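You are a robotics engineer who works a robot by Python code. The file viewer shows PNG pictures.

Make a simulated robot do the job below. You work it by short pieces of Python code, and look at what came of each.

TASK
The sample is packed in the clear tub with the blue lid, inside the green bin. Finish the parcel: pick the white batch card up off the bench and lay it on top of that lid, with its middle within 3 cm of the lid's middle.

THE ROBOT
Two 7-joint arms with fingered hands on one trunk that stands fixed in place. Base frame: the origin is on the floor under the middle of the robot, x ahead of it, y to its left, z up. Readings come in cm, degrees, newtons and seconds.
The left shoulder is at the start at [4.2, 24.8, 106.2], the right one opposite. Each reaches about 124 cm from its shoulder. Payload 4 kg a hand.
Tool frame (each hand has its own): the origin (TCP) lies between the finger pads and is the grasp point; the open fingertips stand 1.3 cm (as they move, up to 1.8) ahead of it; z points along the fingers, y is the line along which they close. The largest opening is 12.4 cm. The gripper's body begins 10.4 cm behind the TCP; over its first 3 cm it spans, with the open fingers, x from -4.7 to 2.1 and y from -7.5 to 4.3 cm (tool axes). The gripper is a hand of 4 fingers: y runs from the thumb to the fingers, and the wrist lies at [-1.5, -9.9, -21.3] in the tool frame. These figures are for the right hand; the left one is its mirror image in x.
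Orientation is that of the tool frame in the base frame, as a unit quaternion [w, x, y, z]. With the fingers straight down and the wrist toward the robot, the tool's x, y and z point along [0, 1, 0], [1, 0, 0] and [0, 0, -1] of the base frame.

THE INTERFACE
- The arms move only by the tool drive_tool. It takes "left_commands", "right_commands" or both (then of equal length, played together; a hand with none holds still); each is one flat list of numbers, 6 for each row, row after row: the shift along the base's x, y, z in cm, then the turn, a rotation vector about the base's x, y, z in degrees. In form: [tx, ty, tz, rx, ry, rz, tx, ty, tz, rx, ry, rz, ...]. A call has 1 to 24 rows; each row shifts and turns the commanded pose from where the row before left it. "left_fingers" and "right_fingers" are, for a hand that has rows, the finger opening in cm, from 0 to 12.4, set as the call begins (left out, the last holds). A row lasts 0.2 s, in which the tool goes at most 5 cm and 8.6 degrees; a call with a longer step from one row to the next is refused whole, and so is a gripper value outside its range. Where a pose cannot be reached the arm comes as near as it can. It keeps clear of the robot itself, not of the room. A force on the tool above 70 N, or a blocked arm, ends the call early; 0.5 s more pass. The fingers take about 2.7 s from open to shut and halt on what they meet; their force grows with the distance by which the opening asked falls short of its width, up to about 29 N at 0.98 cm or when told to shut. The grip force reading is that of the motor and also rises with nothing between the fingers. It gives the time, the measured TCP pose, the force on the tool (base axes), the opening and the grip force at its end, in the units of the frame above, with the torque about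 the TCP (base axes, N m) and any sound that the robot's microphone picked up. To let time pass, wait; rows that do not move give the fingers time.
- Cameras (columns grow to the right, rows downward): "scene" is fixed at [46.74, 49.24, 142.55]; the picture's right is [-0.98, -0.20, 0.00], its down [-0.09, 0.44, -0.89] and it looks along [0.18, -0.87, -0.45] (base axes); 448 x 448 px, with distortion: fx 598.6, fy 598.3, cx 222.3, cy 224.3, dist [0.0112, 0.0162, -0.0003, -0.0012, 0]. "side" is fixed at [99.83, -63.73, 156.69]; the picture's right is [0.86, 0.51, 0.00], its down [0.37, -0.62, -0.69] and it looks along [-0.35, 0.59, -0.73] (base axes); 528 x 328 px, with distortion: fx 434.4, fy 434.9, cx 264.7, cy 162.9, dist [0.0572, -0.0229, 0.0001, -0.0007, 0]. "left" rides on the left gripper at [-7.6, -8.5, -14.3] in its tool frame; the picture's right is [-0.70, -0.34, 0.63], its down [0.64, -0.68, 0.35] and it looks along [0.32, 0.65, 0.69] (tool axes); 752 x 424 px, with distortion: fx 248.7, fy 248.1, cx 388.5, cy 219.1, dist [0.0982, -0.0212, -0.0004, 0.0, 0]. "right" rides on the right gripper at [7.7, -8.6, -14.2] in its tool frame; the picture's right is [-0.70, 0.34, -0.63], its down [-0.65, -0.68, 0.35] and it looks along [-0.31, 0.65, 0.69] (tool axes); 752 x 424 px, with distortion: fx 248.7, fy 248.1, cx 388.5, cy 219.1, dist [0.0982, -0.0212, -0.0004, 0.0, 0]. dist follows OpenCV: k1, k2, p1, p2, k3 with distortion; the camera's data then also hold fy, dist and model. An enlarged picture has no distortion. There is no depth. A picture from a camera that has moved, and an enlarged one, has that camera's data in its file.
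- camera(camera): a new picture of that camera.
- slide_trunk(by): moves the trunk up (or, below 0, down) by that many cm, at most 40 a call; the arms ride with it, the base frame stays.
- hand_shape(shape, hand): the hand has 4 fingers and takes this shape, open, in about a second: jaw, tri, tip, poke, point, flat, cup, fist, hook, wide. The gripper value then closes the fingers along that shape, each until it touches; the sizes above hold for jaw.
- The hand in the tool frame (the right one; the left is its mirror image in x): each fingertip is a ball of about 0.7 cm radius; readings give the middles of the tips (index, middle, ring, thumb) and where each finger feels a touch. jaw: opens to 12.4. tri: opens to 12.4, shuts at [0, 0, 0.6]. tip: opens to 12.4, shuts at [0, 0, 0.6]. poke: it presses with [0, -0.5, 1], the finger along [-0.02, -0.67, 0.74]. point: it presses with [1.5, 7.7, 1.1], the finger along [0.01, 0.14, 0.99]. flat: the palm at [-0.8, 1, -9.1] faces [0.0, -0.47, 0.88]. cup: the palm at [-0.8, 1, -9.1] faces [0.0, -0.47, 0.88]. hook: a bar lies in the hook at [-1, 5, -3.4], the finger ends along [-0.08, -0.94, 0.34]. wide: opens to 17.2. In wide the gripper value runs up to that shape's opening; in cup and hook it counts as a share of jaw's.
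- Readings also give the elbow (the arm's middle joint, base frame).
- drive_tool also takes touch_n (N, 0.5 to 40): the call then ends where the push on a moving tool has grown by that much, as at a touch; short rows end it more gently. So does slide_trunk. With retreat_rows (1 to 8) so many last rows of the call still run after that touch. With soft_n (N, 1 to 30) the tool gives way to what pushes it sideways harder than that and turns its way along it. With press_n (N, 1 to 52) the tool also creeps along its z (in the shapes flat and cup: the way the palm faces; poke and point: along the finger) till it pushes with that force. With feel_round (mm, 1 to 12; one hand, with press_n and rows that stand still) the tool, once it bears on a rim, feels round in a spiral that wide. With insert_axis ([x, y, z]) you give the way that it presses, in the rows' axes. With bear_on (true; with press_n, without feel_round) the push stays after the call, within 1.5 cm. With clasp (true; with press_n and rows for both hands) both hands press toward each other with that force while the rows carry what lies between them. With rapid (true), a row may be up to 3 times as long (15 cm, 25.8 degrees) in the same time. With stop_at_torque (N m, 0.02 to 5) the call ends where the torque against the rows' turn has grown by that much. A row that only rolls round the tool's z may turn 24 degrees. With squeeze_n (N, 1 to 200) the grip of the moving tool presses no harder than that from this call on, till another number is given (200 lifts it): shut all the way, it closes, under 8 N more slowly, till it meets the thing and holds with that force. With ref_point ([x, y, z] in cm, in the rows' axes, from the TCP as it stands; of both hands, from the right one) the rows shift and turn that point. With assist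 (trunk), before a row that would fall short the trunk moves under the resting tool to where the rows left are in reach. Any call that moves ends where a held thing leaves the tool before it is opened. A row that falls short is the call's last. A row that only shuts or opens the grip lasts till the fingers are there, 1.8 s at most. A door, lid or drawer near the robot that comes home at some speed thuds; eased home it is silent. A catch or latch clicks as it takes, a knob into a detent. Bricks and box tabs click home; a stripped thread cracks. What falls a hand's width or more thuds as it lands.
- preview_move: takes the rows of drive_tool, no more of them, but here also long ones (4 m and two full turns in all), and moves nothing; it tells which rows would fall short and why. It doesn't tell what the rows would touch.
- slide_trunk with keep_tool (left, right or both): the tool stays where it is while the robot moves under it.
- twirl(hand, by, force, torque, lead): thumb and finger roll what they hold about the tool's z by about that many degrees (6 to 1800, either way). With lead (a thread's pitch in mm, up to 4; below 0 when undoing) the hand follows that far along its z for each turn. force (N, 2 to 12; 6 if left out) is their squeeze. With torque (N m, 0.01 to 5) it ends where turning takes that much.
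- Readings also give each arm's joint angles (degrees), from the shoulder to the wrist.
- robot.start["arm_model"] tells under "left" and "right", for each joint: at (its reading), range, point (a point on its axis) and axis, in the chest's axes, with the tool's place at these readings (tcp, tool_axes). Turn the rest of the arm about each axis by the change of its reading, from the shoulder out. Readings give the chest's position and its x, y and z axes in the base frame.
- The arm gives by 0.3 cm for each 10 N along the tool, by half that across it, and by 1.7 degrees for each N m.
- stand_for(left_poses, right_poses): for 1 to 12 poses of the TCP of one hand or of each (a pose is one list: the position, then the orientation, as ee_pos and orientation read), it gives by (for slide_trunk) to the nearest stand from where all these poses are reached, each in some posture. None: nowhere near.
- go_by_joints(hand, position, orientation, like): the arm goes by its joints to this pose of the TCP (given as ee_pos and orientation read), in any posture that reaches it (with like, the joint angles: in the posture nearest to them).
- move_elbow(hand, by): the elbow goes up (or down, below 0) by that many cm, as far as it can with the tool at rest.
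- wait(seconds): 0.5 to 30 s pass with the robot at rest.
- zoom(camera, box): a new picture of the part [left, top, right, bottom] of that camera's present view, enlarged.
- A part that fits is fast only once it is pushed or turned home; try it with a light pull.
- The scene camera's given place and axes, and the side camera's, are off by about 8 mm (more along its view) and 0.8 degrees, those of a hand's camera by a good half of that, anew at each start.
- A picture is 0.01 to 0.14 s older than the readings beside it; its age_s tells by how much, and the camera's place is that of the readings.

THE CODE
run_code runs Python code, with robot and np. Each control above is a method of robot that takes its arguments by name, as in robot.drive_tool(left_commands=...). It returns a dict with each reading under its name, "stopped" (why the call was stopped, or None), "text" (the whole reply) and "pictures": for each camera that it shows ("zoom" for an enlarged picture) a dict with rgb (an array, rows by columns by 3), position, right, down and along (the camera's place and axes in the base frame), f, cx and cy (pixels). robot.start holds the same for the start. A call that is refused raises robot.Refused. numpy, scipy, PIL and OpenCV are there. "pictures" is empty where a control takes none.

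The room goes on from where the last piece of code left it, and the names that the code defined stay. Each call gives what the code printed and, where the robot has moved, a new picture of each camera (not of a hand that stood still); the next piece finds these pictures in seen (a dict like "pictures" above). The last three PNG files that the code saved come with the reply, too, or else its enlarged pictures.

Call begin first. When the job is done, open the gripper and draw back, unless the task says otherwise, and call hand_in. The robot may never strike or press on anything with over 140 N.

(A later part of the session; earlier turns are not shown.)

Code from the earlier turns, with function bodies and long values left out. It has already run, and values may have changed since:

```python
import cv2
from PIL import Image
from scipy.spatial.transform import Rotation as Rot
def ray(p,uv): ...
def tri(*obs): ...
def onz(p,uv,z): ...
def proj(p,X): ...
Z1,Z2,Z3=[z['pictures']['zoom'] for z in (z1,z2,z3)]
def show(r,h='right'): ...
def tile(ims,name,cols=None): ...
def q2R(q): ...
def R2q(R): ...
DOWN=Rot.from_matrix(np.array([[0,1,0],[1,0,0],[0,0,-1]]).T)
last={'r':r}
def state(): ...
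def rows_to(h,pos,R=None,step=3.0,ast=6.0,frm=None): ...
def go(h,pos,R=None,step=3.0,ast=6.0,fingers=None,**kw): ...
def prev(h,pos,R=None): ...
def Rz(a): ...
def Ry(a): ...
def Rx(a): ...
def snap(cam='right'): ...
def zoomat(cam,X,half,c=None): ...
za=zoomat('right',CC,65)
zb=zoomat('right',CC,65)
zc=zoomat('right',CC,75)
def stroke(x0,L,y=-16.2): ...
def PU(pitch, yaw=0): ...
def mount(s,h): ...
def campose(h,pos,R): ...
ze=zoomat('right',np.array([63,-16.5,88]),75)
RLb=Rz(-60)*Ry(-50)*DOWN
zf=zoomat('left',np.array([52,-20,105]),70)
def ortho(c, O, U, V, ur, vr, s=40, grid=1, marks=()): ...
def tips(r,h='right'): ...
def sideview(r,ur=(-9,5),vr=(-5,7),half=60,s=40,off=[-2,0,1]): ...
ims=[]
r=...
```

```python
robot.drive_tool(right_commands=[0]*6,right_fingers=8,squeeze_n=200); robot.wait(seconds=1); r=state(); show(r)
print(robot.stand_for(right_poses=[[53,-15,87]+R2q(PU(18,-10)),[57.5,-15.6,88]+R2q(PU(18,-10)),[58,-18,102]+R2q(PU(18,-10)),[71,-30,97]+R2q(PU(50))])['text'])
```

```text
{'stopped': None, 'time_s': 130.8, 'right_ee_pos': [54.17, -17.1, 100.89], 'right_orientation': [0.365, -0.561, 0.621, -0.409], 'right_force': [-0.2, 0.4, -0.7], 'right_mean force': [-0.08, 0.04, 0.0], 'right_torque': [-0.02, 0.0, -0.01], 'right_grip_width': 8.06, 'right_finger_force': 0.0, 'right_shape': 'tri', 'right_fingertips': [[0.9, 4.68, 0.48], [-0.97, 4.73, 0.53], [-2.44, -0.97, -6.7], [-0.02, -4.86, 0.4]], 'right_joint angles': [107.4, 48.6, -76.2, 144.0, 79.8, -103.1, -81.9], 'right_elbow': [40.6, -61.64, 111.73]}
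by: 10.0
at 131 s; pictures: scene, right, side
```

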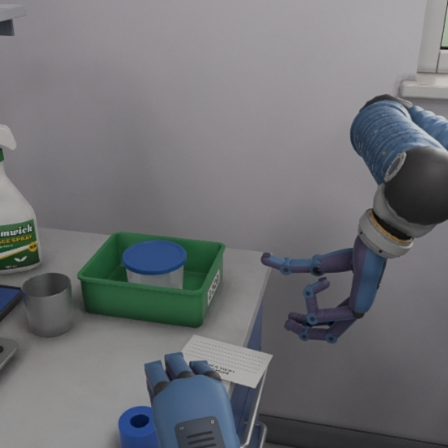

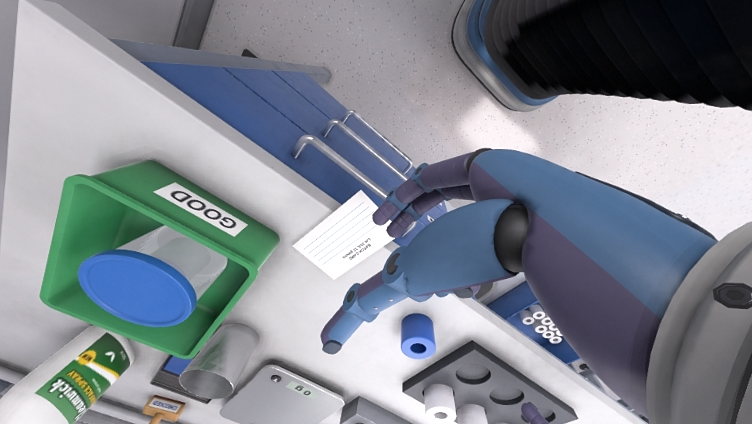

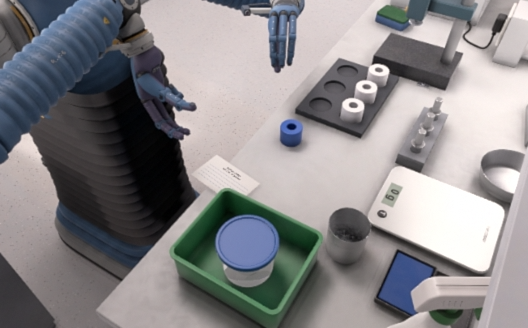

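```python
r=robot.slide_trunk(by=18,keep_tool='left'); last['r']=r; print(r['text'])
prev('right',[54,-16,100],PU(18,-10))
prev('right',[53,-15,87],PU(18,-10))
```

```text
time_s: 134.3
left_ee_pos: [59.88, 8.27, 100.7]
left_orientation: [0.41, 0.876, 0.23, 0.108]
left_force: [-0.1, 0.2, 0.0]
left_torque: [-0.01, 0.01, 0.0]
left_grip_width: 2.1
left_finger_force: 0.0
left_shape: jaw
left_fingertips: [[-0.91, 1.66, 0.43], [0.84, 1.68, 0.53], [2.54, 1.85, -0.04], [0.02, -1.85, 0.7]]
left_joint angles: [30.6, 53.8, -41.0, 126.9, 80.7, -17.5, -18.8]
left_elbow: [19.97, 65.47, 97.61]
right_ee_pos: [54.36, -17.15, 118.74]
right_orientation: [0.367, -0.558, 0.62, -0.411]
right_force: [0.9, 0.0, 0.0]
right_torque: [0.0, 0.0, 0.01]
right_grip_width: 8.08
right_finger_force: 0.2
right_shape: tri
right_fingertips: [[0.9, 4.68, 0.48], [-0.97, 4.73, 0.53], [-2.44, -0.97, -6.7], [-0.02, -4.86, 0.4]]
right_joint angles: [89.6, 47.1, -69.4, 141.1, 74.1, -107.1, -86.5]
right_elbow: [38.99, -60.25, 124.83]
trunk travel left (down, up): [-40.1, 7.6]
chest position: [-2.26, 0.07, 124.38]
chest axes: [[0.9998, 0.0, -0.0192], [0.0, 1.0, -0.0005], [0.0192, 0.0005, 0.9998]]
every row is in reach
right fingertips at the last pose, as now bent (base frame): [[52.7, -16.7, 95.5], [53.0, -14.9, 95.5], [48.2, -12.5, 103.1], [55.6, -16.3, 104.5]]
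every row is in reach
right fingertips at the last pose, as now bent (base frame): [[51.7, -15.7, 82.5], [52.0, -13.9, 82.5], [47.2, -11.5, 90.1], [54.6, -15.3, 91.5]]
at 134 s; pictures: scene, right, side
```

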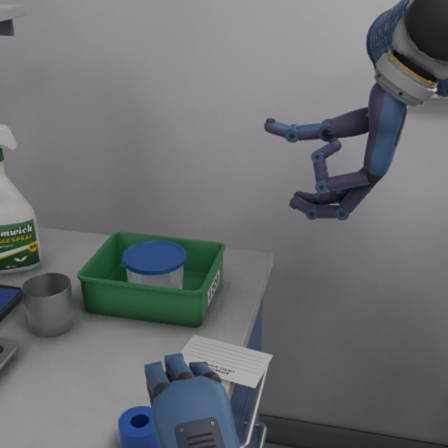

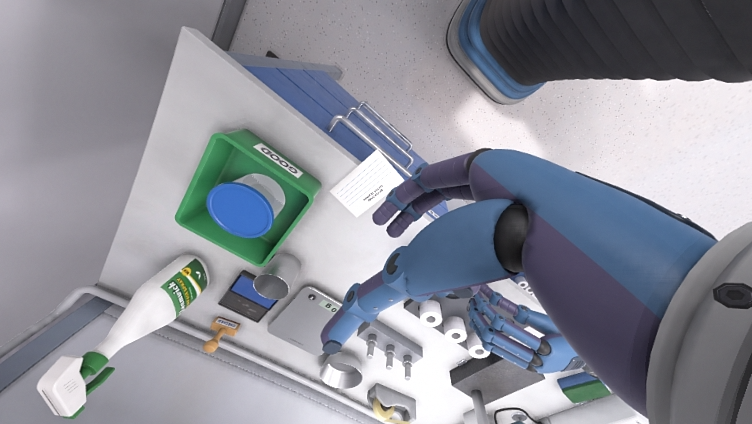

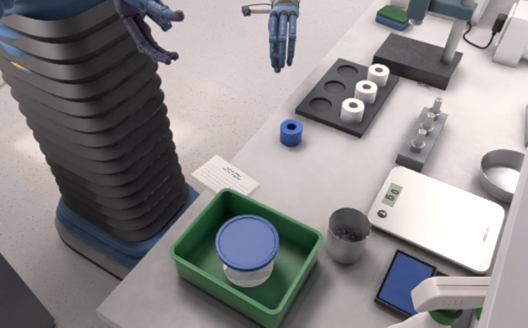

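```python
zg=zoomat('right',np.array([69,-23,91]),75)
r=go('right',[53,-16,100],PU(18,-10),step=2,fingers=2.0); show(r)
zh=zoomat('right',np.array([62,-16.5,88]),55)
zi=zoomat('right',np.array([77,-30,95]),80)
Image.fromarray(zg['rgb']).save('a.png');Image.fromarray(zh['rgb']).save('b.png');Image.fromarray(zi['rgb']).save('c.png')
```

```text
right [53.66, -16.41, 108.57] [0.371, -0.537, 0.621, -0.433] F [-0.3, 0.3, -0.3] w 1.99 0.1
{'stopped': None, 'time_s': 135.9, 'right_ee_pos': [53.66, -16.41, 108.57], 'right_orientation': [0.371, -0.537, 0.621, -0.433], 'right_force': [-0.3, 0.3, -0.3], 'right_torque': [0.0, 0.01, -0.02], 'right_grip_width': 1.99, 'right_finger_force': 0.1, 'right_shape': 'tri', 'right_fingertips': [[0.99, 1.59, 0.5], [-0.86, 1.64, 0.45], [-2.44, -0.97, -6.7], [-0.06, -1.6, 0.73]], 'right_joint angles': [87.9, 47.3, -85.1, 144.4, 58.9, -101.1, -78.8], 'right_elbow': [39.03, -60.65, 123.07], 'right hand out of reach, approached as far as the arm can': 'row 6 (row 6: joint 4 at its end (1 is at the shoulder); short by 0.9 cm and 0.0 degrees)', "right joints allow a turn about the tool's z of": [0.0, -110.0]}
at 136 s; pictures: scene, right, side, a.png, b.png, c.png
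```

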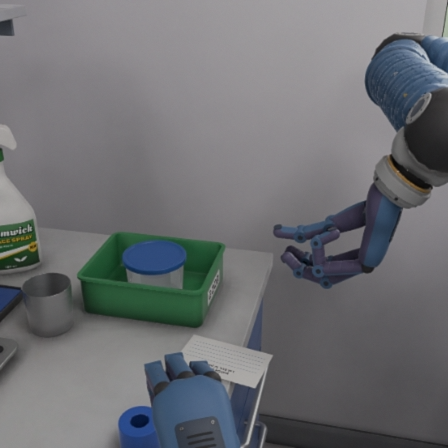

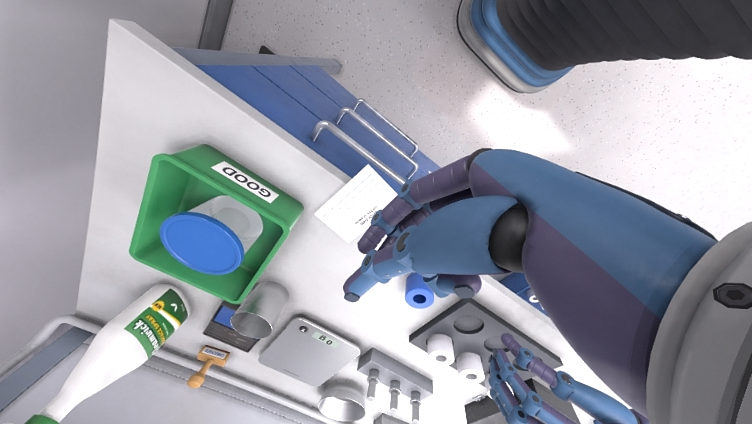

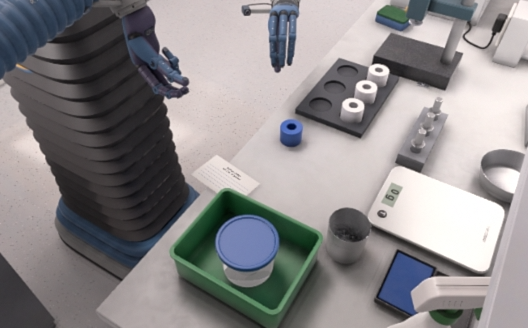

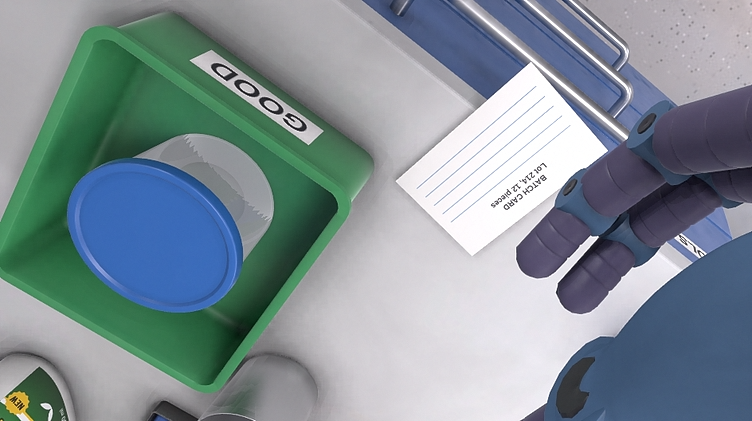

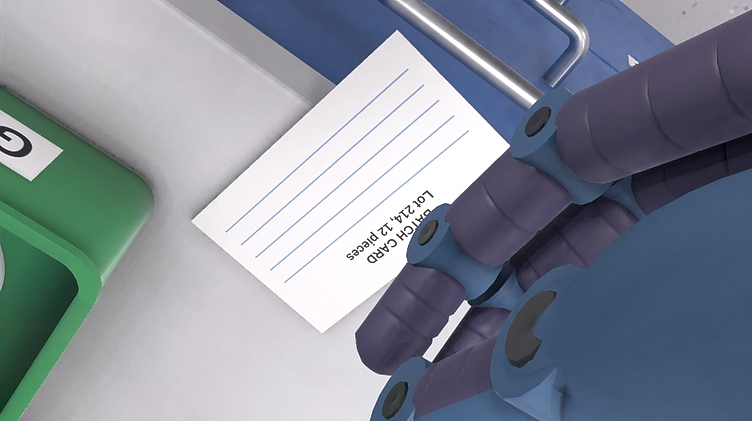

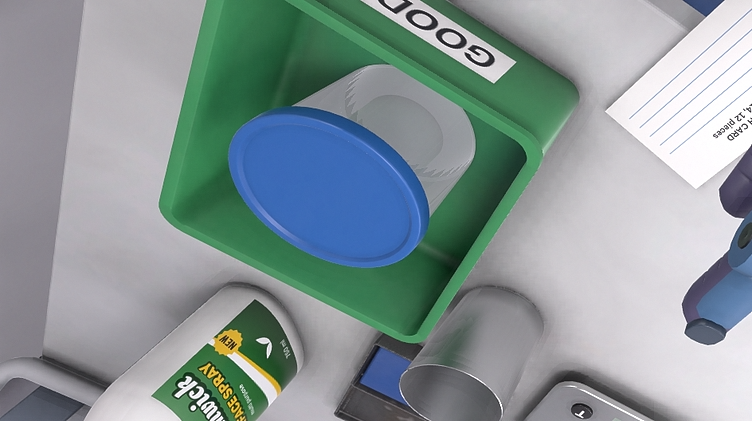

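```python
from scipy.optimize import least_squares
def corr(c,d):
    A=np.array([c['right'],c['down'],c['along']]).T
    B=A@Rot.from_rotvec(np.radians(d[3:6])).as_matrix()
    e=dict(c); e.update(position=np.array(c['position'])+A@d[:3],right=B[:,0],down=B[:,1],along=B[:,2]); return e
# unknown: mount(6), card pose 0 (x,y,a), card pose 1 (x,y,a), L, W, z
def cardpts(x,y,a,L,W,z):
    R=Rz(a); return {k:np.array([x,y,z])+R.apply([sx*L/2,sy*W/2,0]) for k,(sx,sy) in dict(NL=(-1,1),NR=(-1,-1),FL=(1,1),FR=(1,-1)).items()}
obs=[(0,za,dict(NL=(160,232),FL=(418,34),NR=(355,372),FR=(553,154))),
(0,zb,dict(NL=(230,214),FL=(379,40))),(0,Z3,dict(NL=(166,123),FL=(298,73),NR=(261,208))),(0,zc,dict(NL=(82,371))),
(1,ze,dict(NL=(153,252),NR=(311,404),FL=(387,79),FR=(494,201))),
(1,zg,dict(NR=(531,62),FR=(396,180),FL=(472,255))),(1,zh,dict(NR=(397,30),FR=(191,220),FL=(322,333))),(1,zi,dict(FR=(605,111),FL=(696,188)))]
def res(v):
    out=[]
    for k,c,o in obs:
        pts=cardpts(*v[6+3*k:9+3*k],*v[12:15]); cc=corr(c,v[:6])
        for n,uv in o.items():
            out+=list((proj(cc,pts[n])[0]-uv)/c['f']*np.linalg.norm(pts[n]-cc['position'])/0.08)
    out+=list(v[:3]/0.4)+list(v[3:6]/0.5)+[(v[14]-88.2)/0.15]
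    return np.array(out)
sol=least_squares(res,[0]*6+[75.6,-16.5,-2,62.5,-16.5,-10,12.7,7.6,88]); v=sol.x; print(v.round(2),np.abs(sol.fun).max(),sol.fun.std())
DR=v[:6]; CP=cardpts(*v[9:12],*v[12:15]); print(CP)
print('edge',[onz(corr(ze,DR),uv,v[14]-0.1) for uv in [(225,190),(395,320)]])
# lid outline fit
def lidmask(c):
    h=cv2.cvtColor(c['rgb'].astype(np.uint8),cv2.COLOR_RGB2HSV); m=((h[...,0]>100)&(h[...,0]<120)&(h[...,1]>110)).astype(np.uint8)
    n,lab=cv2.connectedComponents(m); u,w=proj(c,np.array([77,-30,95.5]))[0]
    return max(cv2.findContours((lab==lab[int(w),int(u)]).astype(np.uint8),cv2.RETR_EXTERNAL,cv2.CHAIN_APPROX_NONE)[0],key=len).reshape(-1,2)
th=np.linspace(0,2*np.pi,120,endpoint=False)
def lidres(q):
    out=[]
    for c,ct in lids:
        X=np.vstack([np.c_[q[0]+q[3]*np.cos(th),q[1]+q[3]*np.sin(th),np.full(120,z)] for z in (q[2],q[2]-q[4])])
        U=proj(c,X)
        for a in np.linspace(0,2*np.pi,24,endpoint=False):
            d=np.array([np.cos(a),np.sin(a)]); out.append((U@d).max()-(ct@d).max())
    return np.array(out)
lids=[(corr(c,DR),lidmask(c)) for c in (Z3,zg,zi)]
s2=least_squares(lidres,[77,-30,95.5,5.1,0.6]); LID=s2.x; print('lid',LID.round(2),s2.fun.std())
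print('rim NL',tri((corr(Z3,DR),(306,180)),(corr(zg,DR),(346,199)),(corr(zi,DR),(537,152))))
print('rim NR',tri((corr(Z3,DR),(492,349)),(corr(zg,DR),(97,31))))
print('rim FL',tri((corr(Z3,DR),(455,91)),(corr(zg,DR),(208,389)),(corr(zi,DR),(415,339))))
```

```text
[  0.6    0.35  -0.28  -0.39  -0.29   0.42  75.08 -16.97  -1.95  62.12
 -16.96  -9.9   12.78   7.62  88.04] 2.6101044696954596 0.994584791144854
{'NL': array([ 56.47661554, -12.11054233,  88.036697  ]), 'NR': array([ 55.16582064, -19.62192043,  88.036697  ]), 'FL': array([ 69.06494199, -14.30730489,  88.036697  ]), 'FR': array([ 67.75414708, -21.81868298,  88.036697  ])}
edge [array([ 59.9 , -12.43,  87.94]), array([ 59.76, -20.7 ,  87.94])]
lid [ 76.85 -31.31  95.87   5.19   0.78] 2.3137168782037096
rim NL (array([ 66.58, -23.52,  95.66]), [0.18, 0.26, 0.28])
rim NR (array([ 66.87, -39.03,  95.48]), [0.13, 0.13])
rim FL (array([ 85.95, -23.49,  95.28]), [0.28, 0.41, 0.13])
at 136 s; pictures: none, as the robot has not moved
```

```python
r=go('right',[53,-16,106],PU(32,-10),step=2,ast=3,fingers=3)
r=go('right',[52.5,-15.5,96],PU(32,-10),step=2); print(r['right_joint angles'])
RP=PU(18,-10)
r=go('right',[52.3,-15.3,92],RP,step=1,ast=3); print(r['right_joint angles'])
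r=go('right',[52.3,-15.3,88.4],RP,step=0.6); r=state(); show(r)
print(tips(r).round(2))
im=sideview(r,ur=(-8,10),vr=(-7,6),half=70,off=[2,0,0])
Image.fromarray(im).save('a.png')
```

```text
right [53.01, -15.91, 105.93] [0.31, -0.562, 0.671, -0.37] F [-0.5, -0.8, 0.7] w 2.93 0.0
right [52.62, -15.5, 96.06] [0.311, -0.562, 0.671, -0.37] F [-0.5, -0.7, -0.2] w 2.93 0.0
[79.2, 46.5, -90.3, 139.7, 57.5, -95.0, -77.6]
right [52.21, -15.35, 91.99] [0.379, -0.521, 0.618, -0.45] F [-0.2, 0.1, -0.5] w 2.93 0.0
[74.4, 44.7, -99.1, 141.8, 32.9, -97.8, -72.8]
right [52.24, -15.38, 88.33] [0.378, -0.52, 0.619, -0.451] F [-0.2, -0.2, -0.3] w 2.93 0.0
{'stopped': None, 'time_s': 142.4, 'right_ee_pos': [52.24, -15.38, 88.34], 'right_orientation': [0.379, -0.521, 0.618, -0.45], 'right_force': [-0.2, -0.8, -0.1], 'right_mean force': [0.23, -0.15, 0.09], 'right_torque': [0.0, -0.01, 0.03], 'right_grip_width': 2.93, 'right_finger_force': 0.1, 'right_shape': 'tri', 'right_fingertips': [[0.8, 2.21, 0.45], [-0.96, 2.24, 0.44], [-2.44, -0.97, -6.7], [0.01, -2.33, 0.72]], 'right_joint angles': [71.7, 44.4, -101.4, 139.7, 28.6, -95.9, -72.5], 'right_elbow': [38.52, -58.38, 110.57]}
[[ 51.86 -16.13  86.1 ]
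 [ 52.14 -14.39  86.07]
 [ 46.66 -11.94  91.32]
 [ 53.62 -15.63  90.34]]
at 142 s; pictures: scene, right, side, a.png
```

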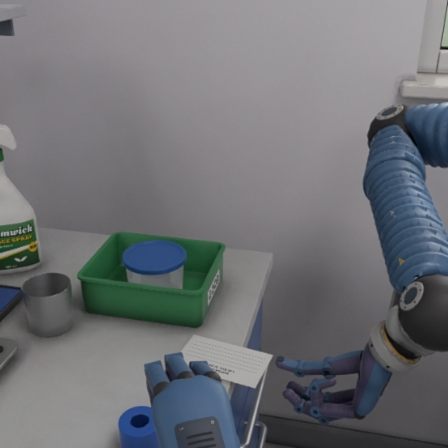

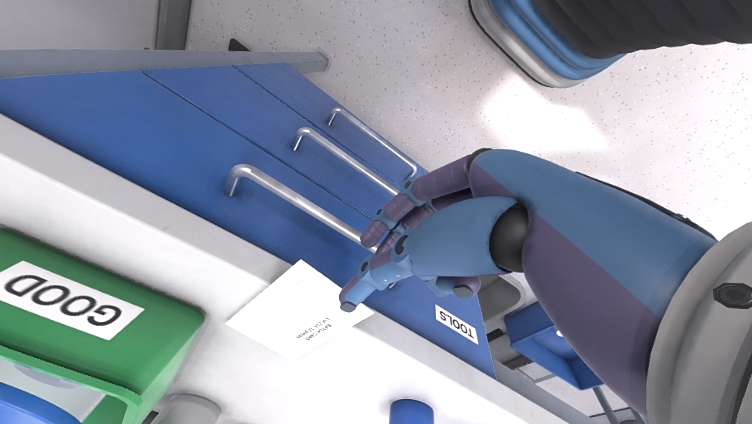

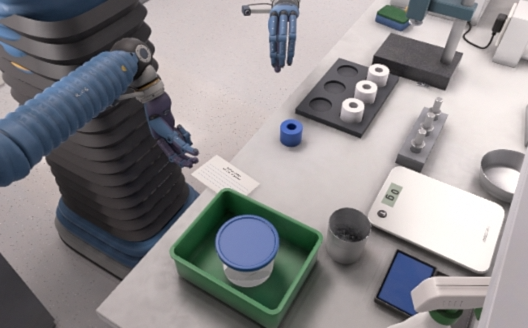

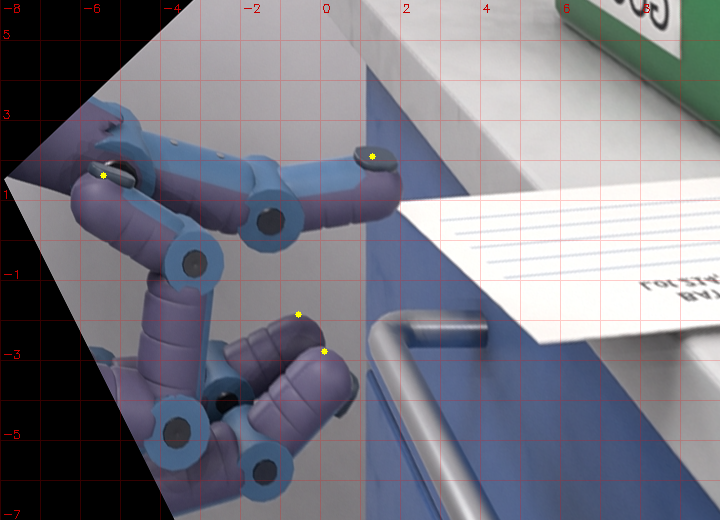

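```python
RP=PU(20,-10)
r=go('right',[56.9,-16.05,88.3],RP,step=0.4,touch_n=3)
r=robot.drive_tool(right_commands=[0]*6,right_fingers=1.2); r=state(); show(r)
print(tips(r).round(2))
im=sideview(r,ur=(-8,10),vr=(-7,6),half=70,off=[2,0,0])
Image.fromarray(im).save('a.png')
zj=zoomat('right',np.array([59,-16,88]),75)
Image.fromarray(zj['rgb']).save('b.png')
```

```text
right [56.95, -16.0, 88.39] [0.366, -0.524, 0.631, -0.44] F [0.3, 0.5, -0.3] w 2.93 0.0
{'stopped': None, 'time_s': 147.3, 'right_ee_pos': [56.95, -16.01, 88.39], 'right_orientation': [0.367, -0.524, 0.63, -0.44], 'right_force': [-0.3, -0.5, 0.1], 'right_mean force': [0.31, 0.02, -0.38], 'right_torque': [0.02, 0.0, -0.03], 'right_grip_width': 1.21, 'right_finger_force': 0.1, 'right_shape': 'tri', 'right_fingertips': [[0.87, 1.23, 0.58], [-0.9, 1.32, 0.48], [-2.44, -0.97, -6.7], [0.0, -1.34, 0.63]], 'right_joint angles': [73.3, 45.3, -98.9, 134.7, 33.6, -91.3, -76.5], 'right_elbow': [38.49, -59.37, 111.73]}
[[ 56.91 -16.89  87.03]
 [ 57.11 -15.12  86.99]
 [ 51.53 -12.53  91.6 ]
 [ 57.98 -16.2   89.43]]
at 147 s; pictures: scene, right, side, a.png, b.png
```

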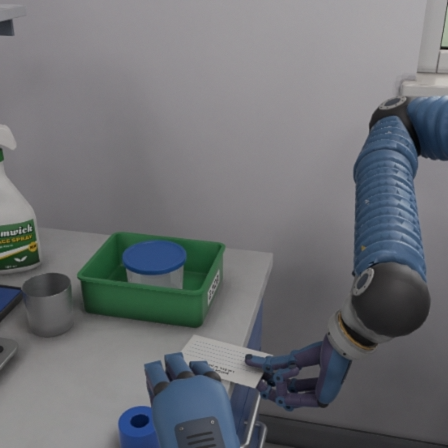

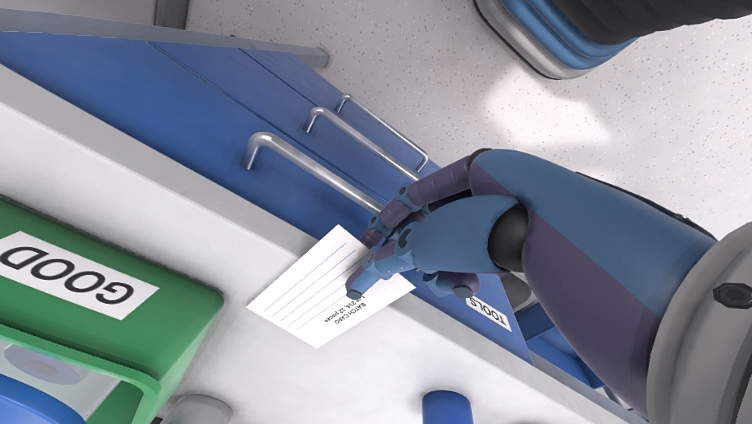

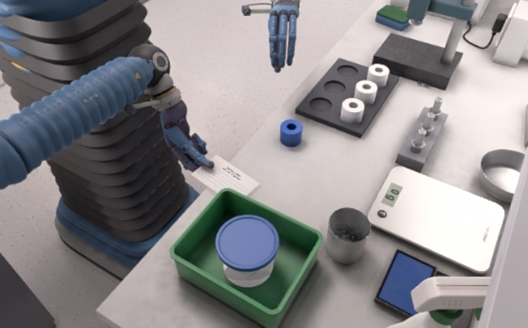

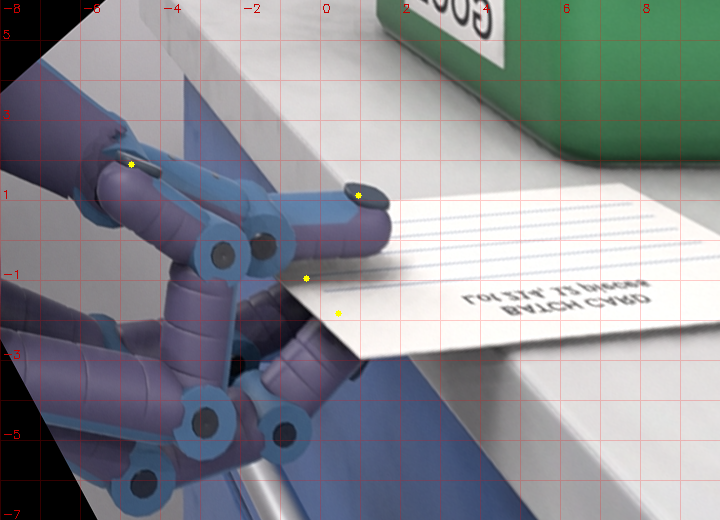

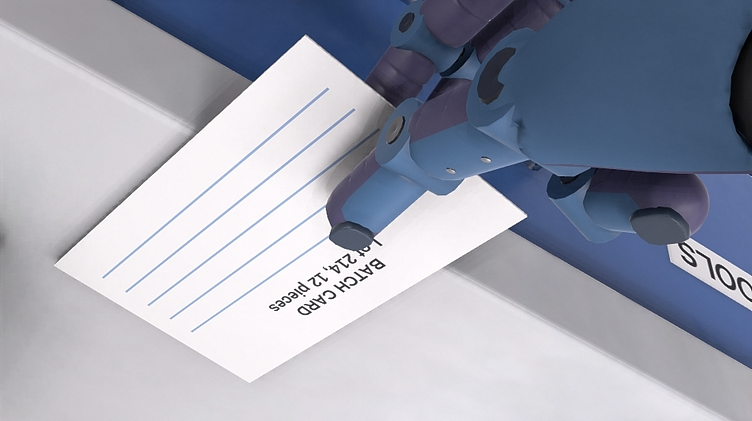

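```python
cj=corr(zj,DR)
print([onz(cj,uv,88.05) for uv in [(527,215),(305,35),(250,382),(54,264)]])
r=robot.drive_tool(right_commands=[0]*6,right_fingers=0.5,squeeze_n=5); r=state(); show(r)
r=robot.drive_tool(right_commands=[0]*6,right_fingers=0,squeeze_n=5); show(r)
robot.wait(seconds=1); r=state(); show(r)
im=sideview(r,ur=(-8,14),vr=(-7,6),half=80,off=[3,0,0])
Image.fromarray(im).save('a.png')
zj=zoomat('right',np.array([59,-16,88]),75)
Image.fromarray(zj['rgb']).save('b.png')
```

```text
[array([ 56.55, -12.14,  88.05]), array([ 55.22, -19.68,  88.05]), array([ 69.19, -14.34,  88.05]), array([ 67.8 , -21.9 ,  88.05])]
{'stopped': None, 'time_s': 149.0, 'right_ee_pos': [56.95, -16.01, 88.39], 'right_orientation': [0.367, -0.524, 0.63, -0.44], 'right_force': [0.8, -0.2, -0.1], 'right_mean force': [-0.09, -0.14, 0.55], 'right_torque': [0.0, -0.02, 0.03], 'right_grip_width': 0.35, 'right_finger_force': 1.4, 'right_shape': 'tri', 'right_fingertips': [[0.75, 0.81, 0.45], [-0.91, 0.86, 0.52], [-2.38, -0.94, -7.2], [0.02, -0.89, 0.74]], 'right_touch': [[0.73, 0.23, 0.28], None, None, [-0.02, -0.03, 0.59]], 'right_joint angles': [73.3, 45.3, -98.9, 134.7, 33.6, -91.3, -76.5], 'right_elbow': [38.49, -59.37, 111.73]}
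{'stopped': None, 'time_s': 149.7, 'right_ee_pos': [56.95, -16.01, 88.4], 'right_orientation': [0.367, -0.524, 0.63, -0.44], 'right_force': [-0.4, -0.5, 0.9], 'right_mean force': [0.11, 0.06, 0.21], 'right_torque': [-0.01, 0.01, -0.03], 'right_grip_width': 0.05, 'right_finger_force': 5.3, 'right_shape': 'tri', 'right_fingertips': [[0.89, 0.77, 0.49], [-0.95, 0.86, 0.33], [-2.41, -0.97, -7.51], [-0.05, -0.71, 0.58]], 'right_touch': [[0.88, 0.28, 0.26], [-0.92, 0.38, 0.2], None, [0.1, -0.03, 0.36]], 'right_joint angles': [73.3, 45.3, -98.9, 134.7, 33.6, -91.3, -76.5], 'right_elbow': [38.49, -59.37, 111.73], "right joints allow a turn about the tool's z of": [230.0, -90.0]}
{'stopped': None, 'time_s': 151.2, 'right_ee_pos': [56.95, -16.01, 88.4], 'right_orientation': [0.367, -0.524, 0.63, -0.44], 'right_force': [-0.4, -0.4, 0.9], 'right_mean force': [-0.25, -0.22, 0.21], 'right_torque': [0.01, -0.01, 0.02], 'right_grip_width': 0.04, 'right_finger_force': 4.7, 'right_shape': 'tri', 'right_fingertips': [[0.89, 0.77, 0.49], [-0.95, 0.86, 0.33], [-2.4, -0.86, -7.73], [-0.05, -0.71, 0.58]], 'right_touch': [[0.88, 0.35, 0.3], [-0.9, 0.3, 0.18], None, [0.13, -0.01, 0.39]], 'right_joint angles': [73.3, 45.3, -98.9, 134.7, 33.6, -91.3, -76.5], 'right_elbow': [38.49, -59.37, 111.73]}
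at 151 s; pictures: scene, right, side, a.png, b.png
```

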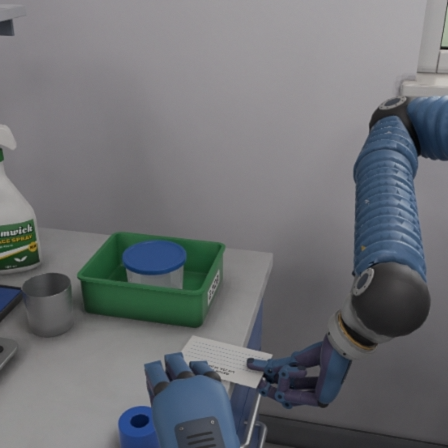

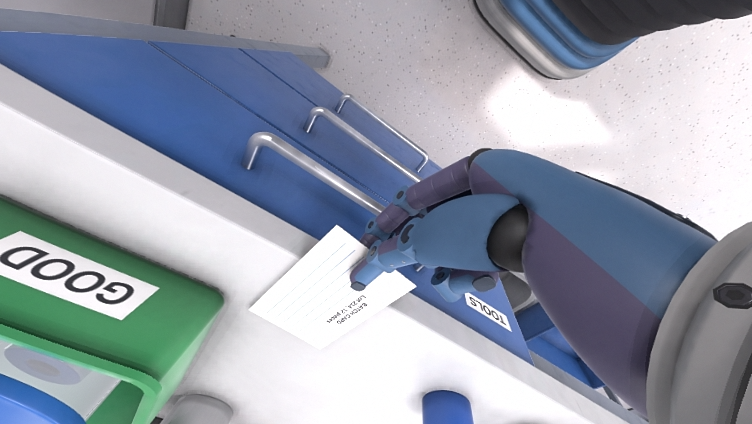

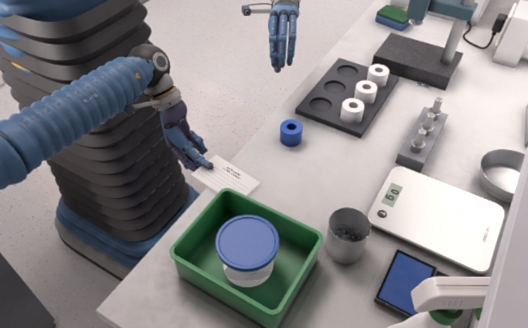

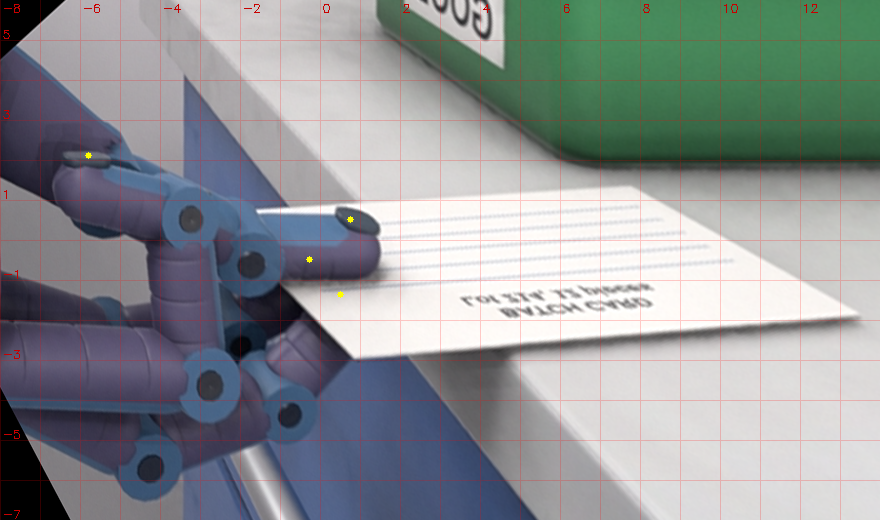

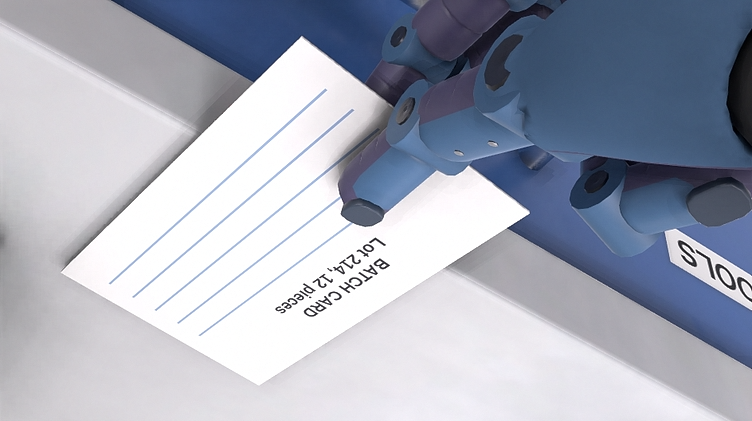

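```python
r=go('right',[56.95,-16.0,90.5],None,step=0.25); r=state(); show(r)
im=sideview(r,ur=(-8,14),vr=(-7,6),half=80,off=[3,0,0])
Image.fromarray(im).save('a.png')
zj=zoomat('right',np.array([59,-16,90]),75)
Image.fromarray(zj['rgb']).save('b.png')
```

```text
right [56.94, -16.01, 90.56] [0.367, -0.525, 0.63, -0.44] F [0.5, -0.4, 0.2] w 0.01 4.8
{'stopped': None, 'time_s': 154.0, 'right_ee_pos': [56.95, -16.02, 90.55], 'right_orientation': [0.367, -0.525, 0.63, -0.44], 'right_force': [0.2, 0.2, -0.3], 'right_mean force': [0.02, -0.01, -0.19], 'right_torque': [0.02, 0.03, -0.01], 'right_grip_width': 0.01, 'right_finger_force': 4.9, 'right_shape': 'tri', 'right_fingertips': [[0.92, 0.7, 0.47], [-0.81, 0.84, 0.5], [-2.4, -0.73, -7.78], [-0.05, -0.71, 0.58]], 'right_touch': [[0.92, 0.12, 0.3], [-0.88, 0.31, 0.21], None, [0.12, -0.03, 0.29]], 'right_joint angles': [75.0, 45.5, -98.3, 135.7, 35.8, -92.1, -76.5], 'right_elbow': [38.66, -59.61, 113.35]}
at 154 s; pictures: scene, right, side, a.png, b.png
```

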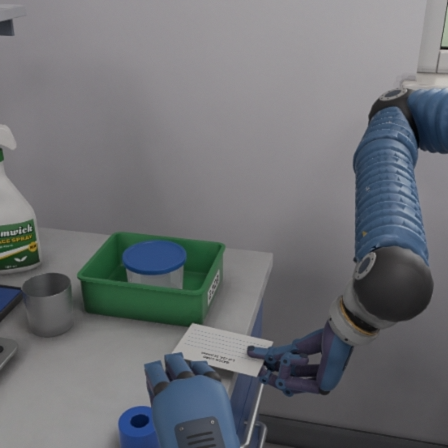

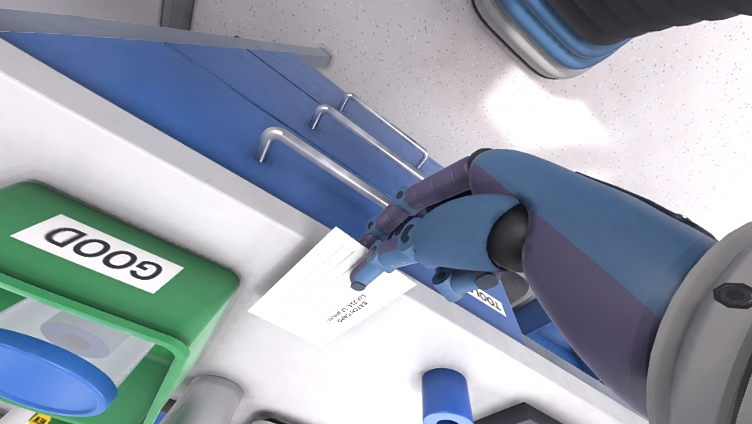

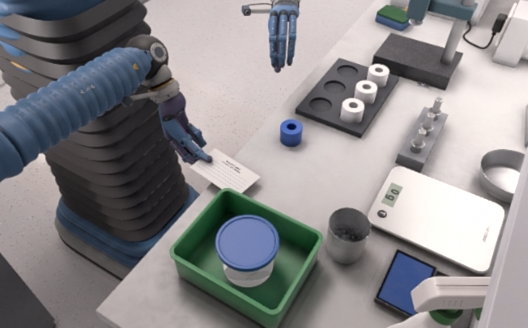

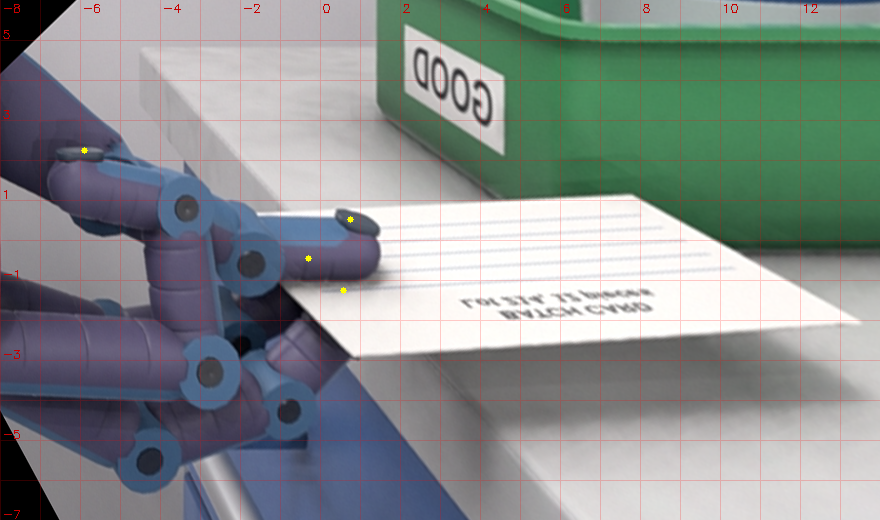

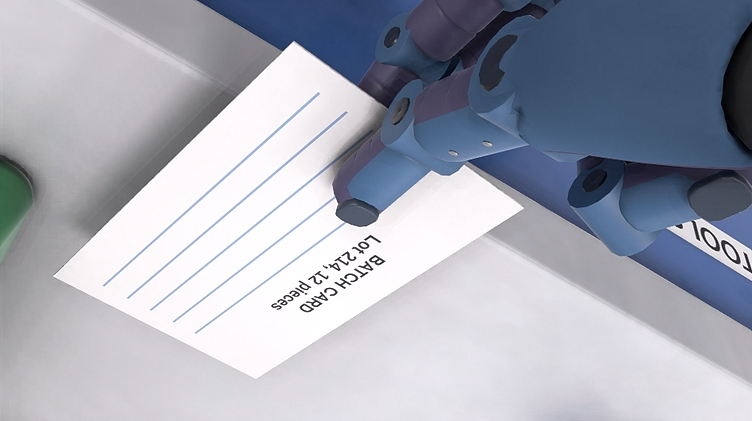

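```python
r=go('right',[57.5,-14.8,96],None,step=0.6)
r=go('right',[62,-15.5,103],None,step=0.8)
print(r.get('right_touch'),r['right_joint angles'])
r=go('right',[70.5,-31.2,103],PU(20,0),step=0.9,ast=1); r=state(); show(r)
r=go('left',[69,3,100.5],RLb,step=1.5); r=state()
zj=zoomat('right',np.array([76,-31,100]),110)
Image.fromarray(zj['rgb']).save('b.png')
im=sideview(r,ur=(-10,14),vr=(-11,5),half=75,off=[3,0,-3])
Image.fromarray(im).save('a.png')
```

```text
right [57.38, -14.9, 95.97] [0.366, -0.525, 0.63, -0.439] F [0.8, 0.7, 0.2] w 0.01 5.6
right [61.99, -15.38, 102.94] [0.366, -0.525, 0.63, -0.439] F [-0.4, 0.1, 1.1] w 0.01 4.9
[[0.79, 0.19, 0.31], [-0.78, 0.29, 0.3], None, [0.03, -0.08, 0.32]] [84.0, 44.9, -89.0, 133.3, 51.0, -95.1, -82.9]
right [70.62, -31.3, 102.84] [0.405, -0.578, 0.581, -0.405] F [-0.3, 0.8, 0.3] w 0.19 5.0
{'stopped': None, 'time_s': 163.7, 'right_ee_pos': [70.61, -31.3, 102.86], 'right_orientation': [0.406, -0.578, 0.581, -0.405], 'right_force': [-1.0, 1.0, -1.2], 'right_mean force': [-0.41, 0.08, 0.04], 'right_torque': [-0.02, -0.03, -0.01], 'right_grip_width': 0.22, 'right_finger_force': 5.1, 'right_shape': 'tri', 'right_fingertips': [[0.92, 0.7, 0.47], [-0.9, 0.88, 0.48], [-2.4, -0.73, -7.78], [0.03, -0.78, 0.69]], 'right_touch': [[0.89, 0.18, 0.32], [-0.92, 0.26, 0.3], None, [0.13, 0.06, 0.19]], 'right_joint angles': [83.9, 64.1, -87.9, 125.2, 55.0, -73.2, -113.7], 'right_elbow': [27.24, -69.89, 121.79]}
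left [69.0, 2.99, 100.62] [0.409, 0.876, 0.232, 0.108] F [0.2, 0.3, 0.6] w 2.1 0.1
at 166 s; pictures: scene, right, left, side, b.png, a.png
```

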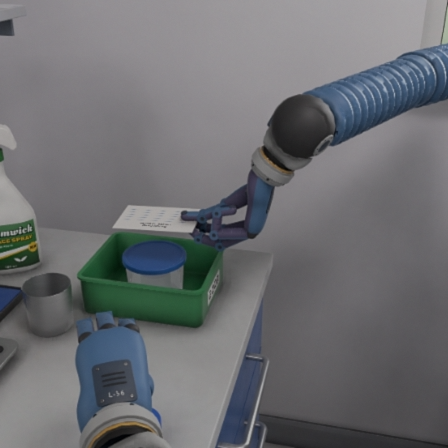

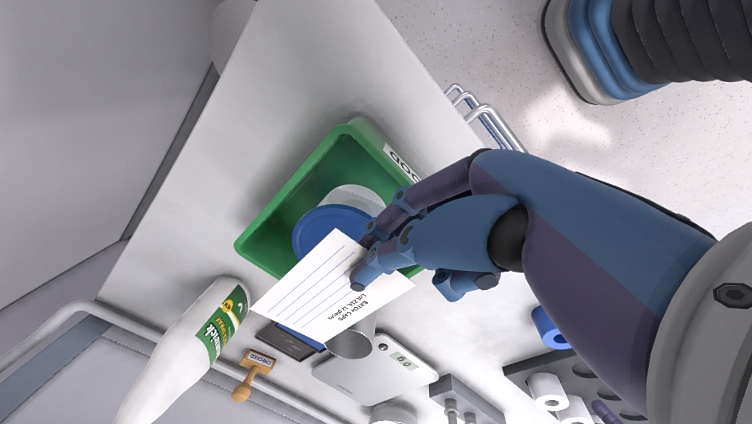

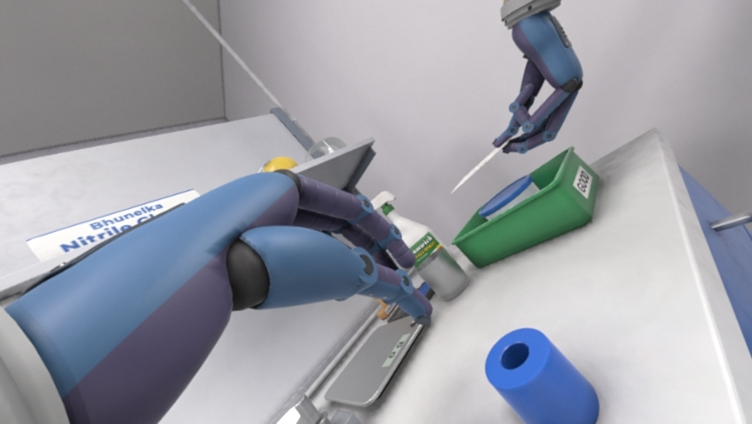

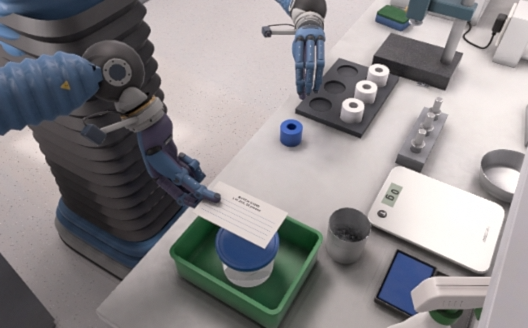

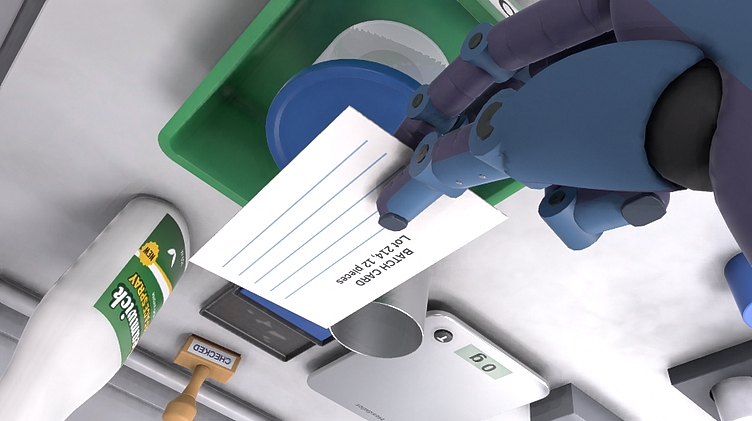

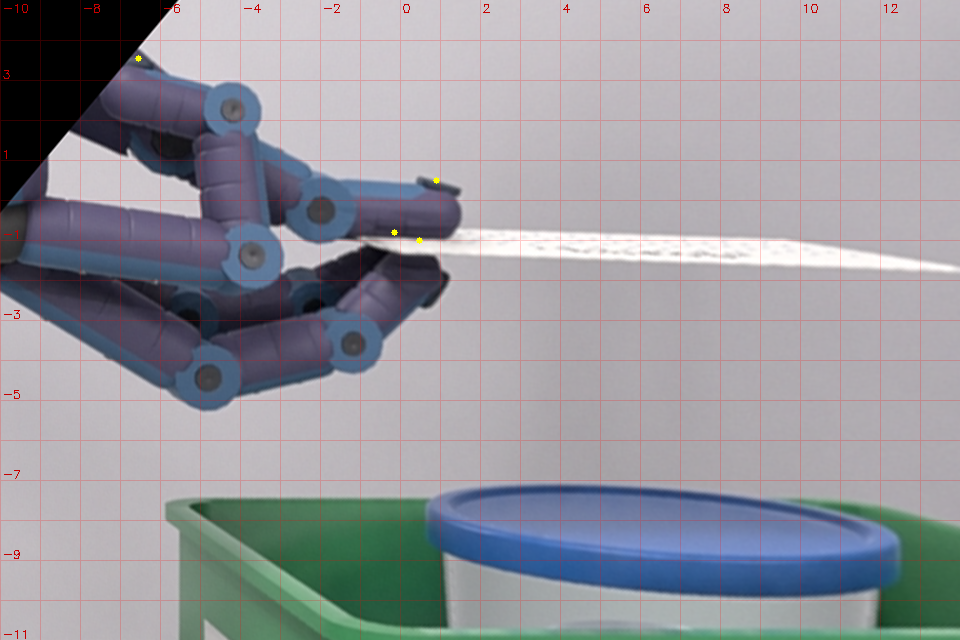

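```python
def placeview(r,name='a.png',top=False):
    z=zoomat('left',np.array([73,-31.3,98.5]),70)
    z=dict(z); z['position']=np.array(z['position'])+[0,0,0.9]
    im=ortho(z,np.array([0,-31.3,0]),np.array([1,0,0]),np.array([0,0,1]),(62,86),(92,105),s=40,marks=tips(r))
    Image.fromarray(im).save(name); return z
r=go('right',[72.4,-31.3,102.5],PU(35,0),step=0.5,ast=1.5)
r=go('right',[72.4,-31.3,99.8],PU(35,0),step=0.3,touch_n=2.5); r=state(); show(r)
placeview(r)
zs=zoomat('side',np.array([75,-31,97]),60)
Image.fromarray(zs['rgb']).save('b.png')
```

```text
right [72.58, -30.97, 102.41] [-0.327, 0.63, -0.623, 0.329] F [-0.2, -0.5, 0.0] w 0.22 5.0
right [72.36, -31.48, 99.74] [0.327, -0.624, 0.631, -0.324] F [0.8, -1.5, -0.5] w 0.22 5.2
{'stopped': None, 'time_s': 172.0, 'right_ee_pos': [72.31, -31.47, 99.73], 'right_orientation': [0.328, -0.625, 0.629, -0.326], 'right_force': [0.1, -1.0, 0.0], 'right_mean force': [0.05, 0.05, -0.19], 'right_torque': [0.03, 0.03, -0.01], 'right_grip_width': 0.22, 'right_finger_force': 5.1, 'right_shape': 'tri', 'right_fingertips': [[0.92, 0.7, 0.47], [-0.9, 0.88, 0.48], [-2.4, -0.73, -7.78], [0.04, -0.66, 0.7]], 'right_touch': [[0.92, 0.24, 0.3], [-0.88, 0.31, 0.4], None, [0.1, -0.05, 0.16]], 'right_joint angles': [85.4, 59.8, -88.4, 116.2, 70.9, -78.4, -121.6], 'right_elbow': [30.5, -68.09, 121.94]}
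at 172 s; pictures: scene, right, side, a.png, b.png
```

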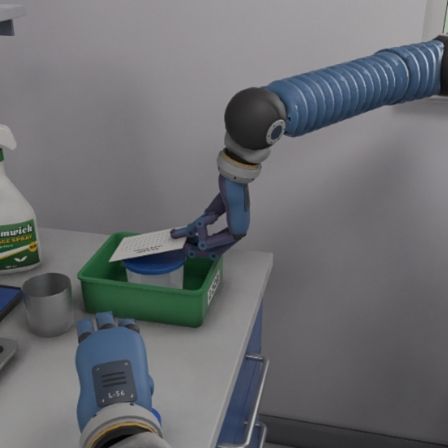

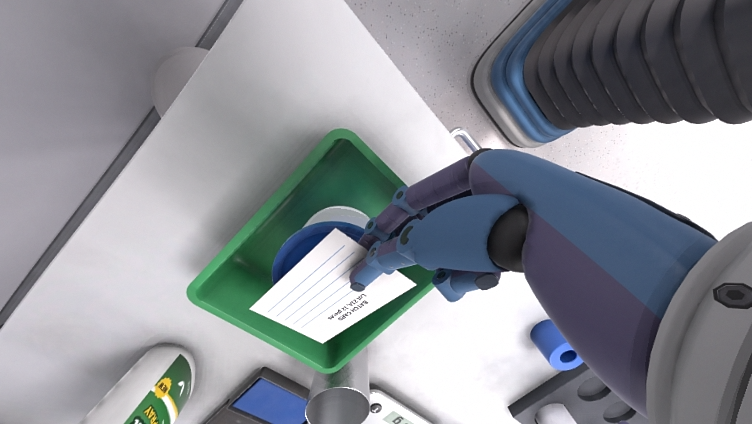

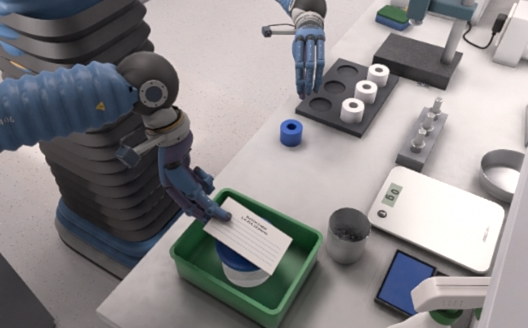

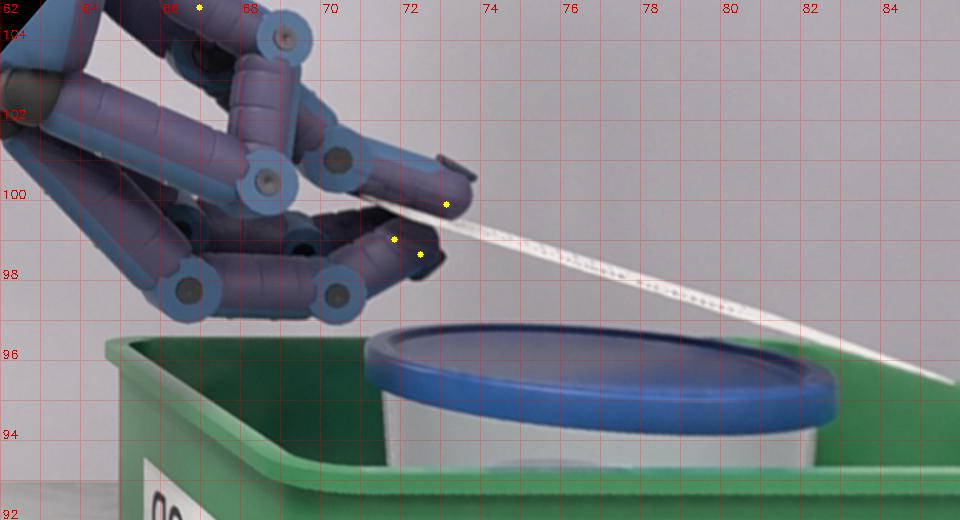

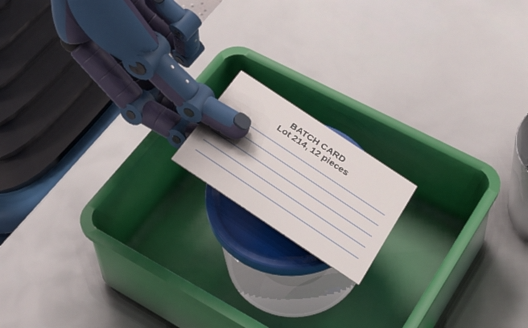

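```python
def cardpose(obs,x0):
    loc=dict(NL=(-1,1),NR=(-1,-1),FL=(1,1),FR=(1,-1))
    def f(q):
        R=Rot.from_euler('ZYX',q[3:],degrees=True); out=[]
        for c,o in obs:
            for n,uv in o.items(): out+=list(proj(c,q[:3]+R.apply([loc[n][0]*6.39,loc[n][1]*3.81,0]))[0]-uv)
        return np.array(out)
    s=least_squares(f,x0); return s.x.round(2),s.fun.round(1)
c=corr(seen['right'],DR)
print(cardpose([(c,dict(NR=(334,228),FR=(249,308),FL=(323,344),NL=(416,285)))],[77,-31,98,0,16,0]))
im=c['rgb'].copy()
for uv in proj(c,np.c_[LID[0]+LID[3]*np.cos(th),LID[1]+LID[3]*np.sin(th),np.full(120,LID[2])]): cv2.circle(im,(int(round(uv[0])),int(round(uv[1]))),0,(255,0,0),-1)
Image.fromarray(im[120:390,170:450]).resize((840,810),Image.LANCZOS).save('b.png')
r=go('right',[72.3,-31.35,99.0],PU(34.5,0),step=0.15,touch_n=2); r=state(); show(r)
placeview(r)
```

```text
(array([ 77.35, -31.5 ,  97.97,   2.53,  17.31,  -2.17]), array([-0.1, -0.3,  0.4,  0.5, -0.5, -0.4,  0.2,  0.2]))
right [72.27, -31.39, 98.98] [0.328, -0.625, 0.627, -0.33] F [-0.2, 0.7, 0.3] w 0.22 4.7
{'stopped': None, 'time_s': 173.8, 'right_ee_pos': [72.27, -31.4, 98.98], 'right_orientation': [0.328, -0.625, 0.627, -0.33], 'right_force': [-0.4, 0.2, 0.3], 'right_mean force': [-0.04, 0.36, 0.56], 'right_torque': [-0.02, 0.0, 0.03], 'right_grip_width': 0.22, 'right_finger_force': 5.2, 'right_shape': 'tri', 'right_fingertips': [[0.92, 0.7, 0.47], [-0.9, 0.88, 0.48], [-2.4, -0.73, -7.78], [0.03, -0.84, 0.8]], 'right_touch': [[0.81, 0.14, 0.26], [-0.93, 0.26, 0.29], None, [0.16, -0.02, 0.46]], 'right_joint angles': [84.8, 59.7, -88.7, 116.4, 69.5, -77.9, -121.1], 'right_elbow': [30.6, -67.79, 121.91]}
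at 174 s; pictures: scene, right, side, b.png, a.png
```

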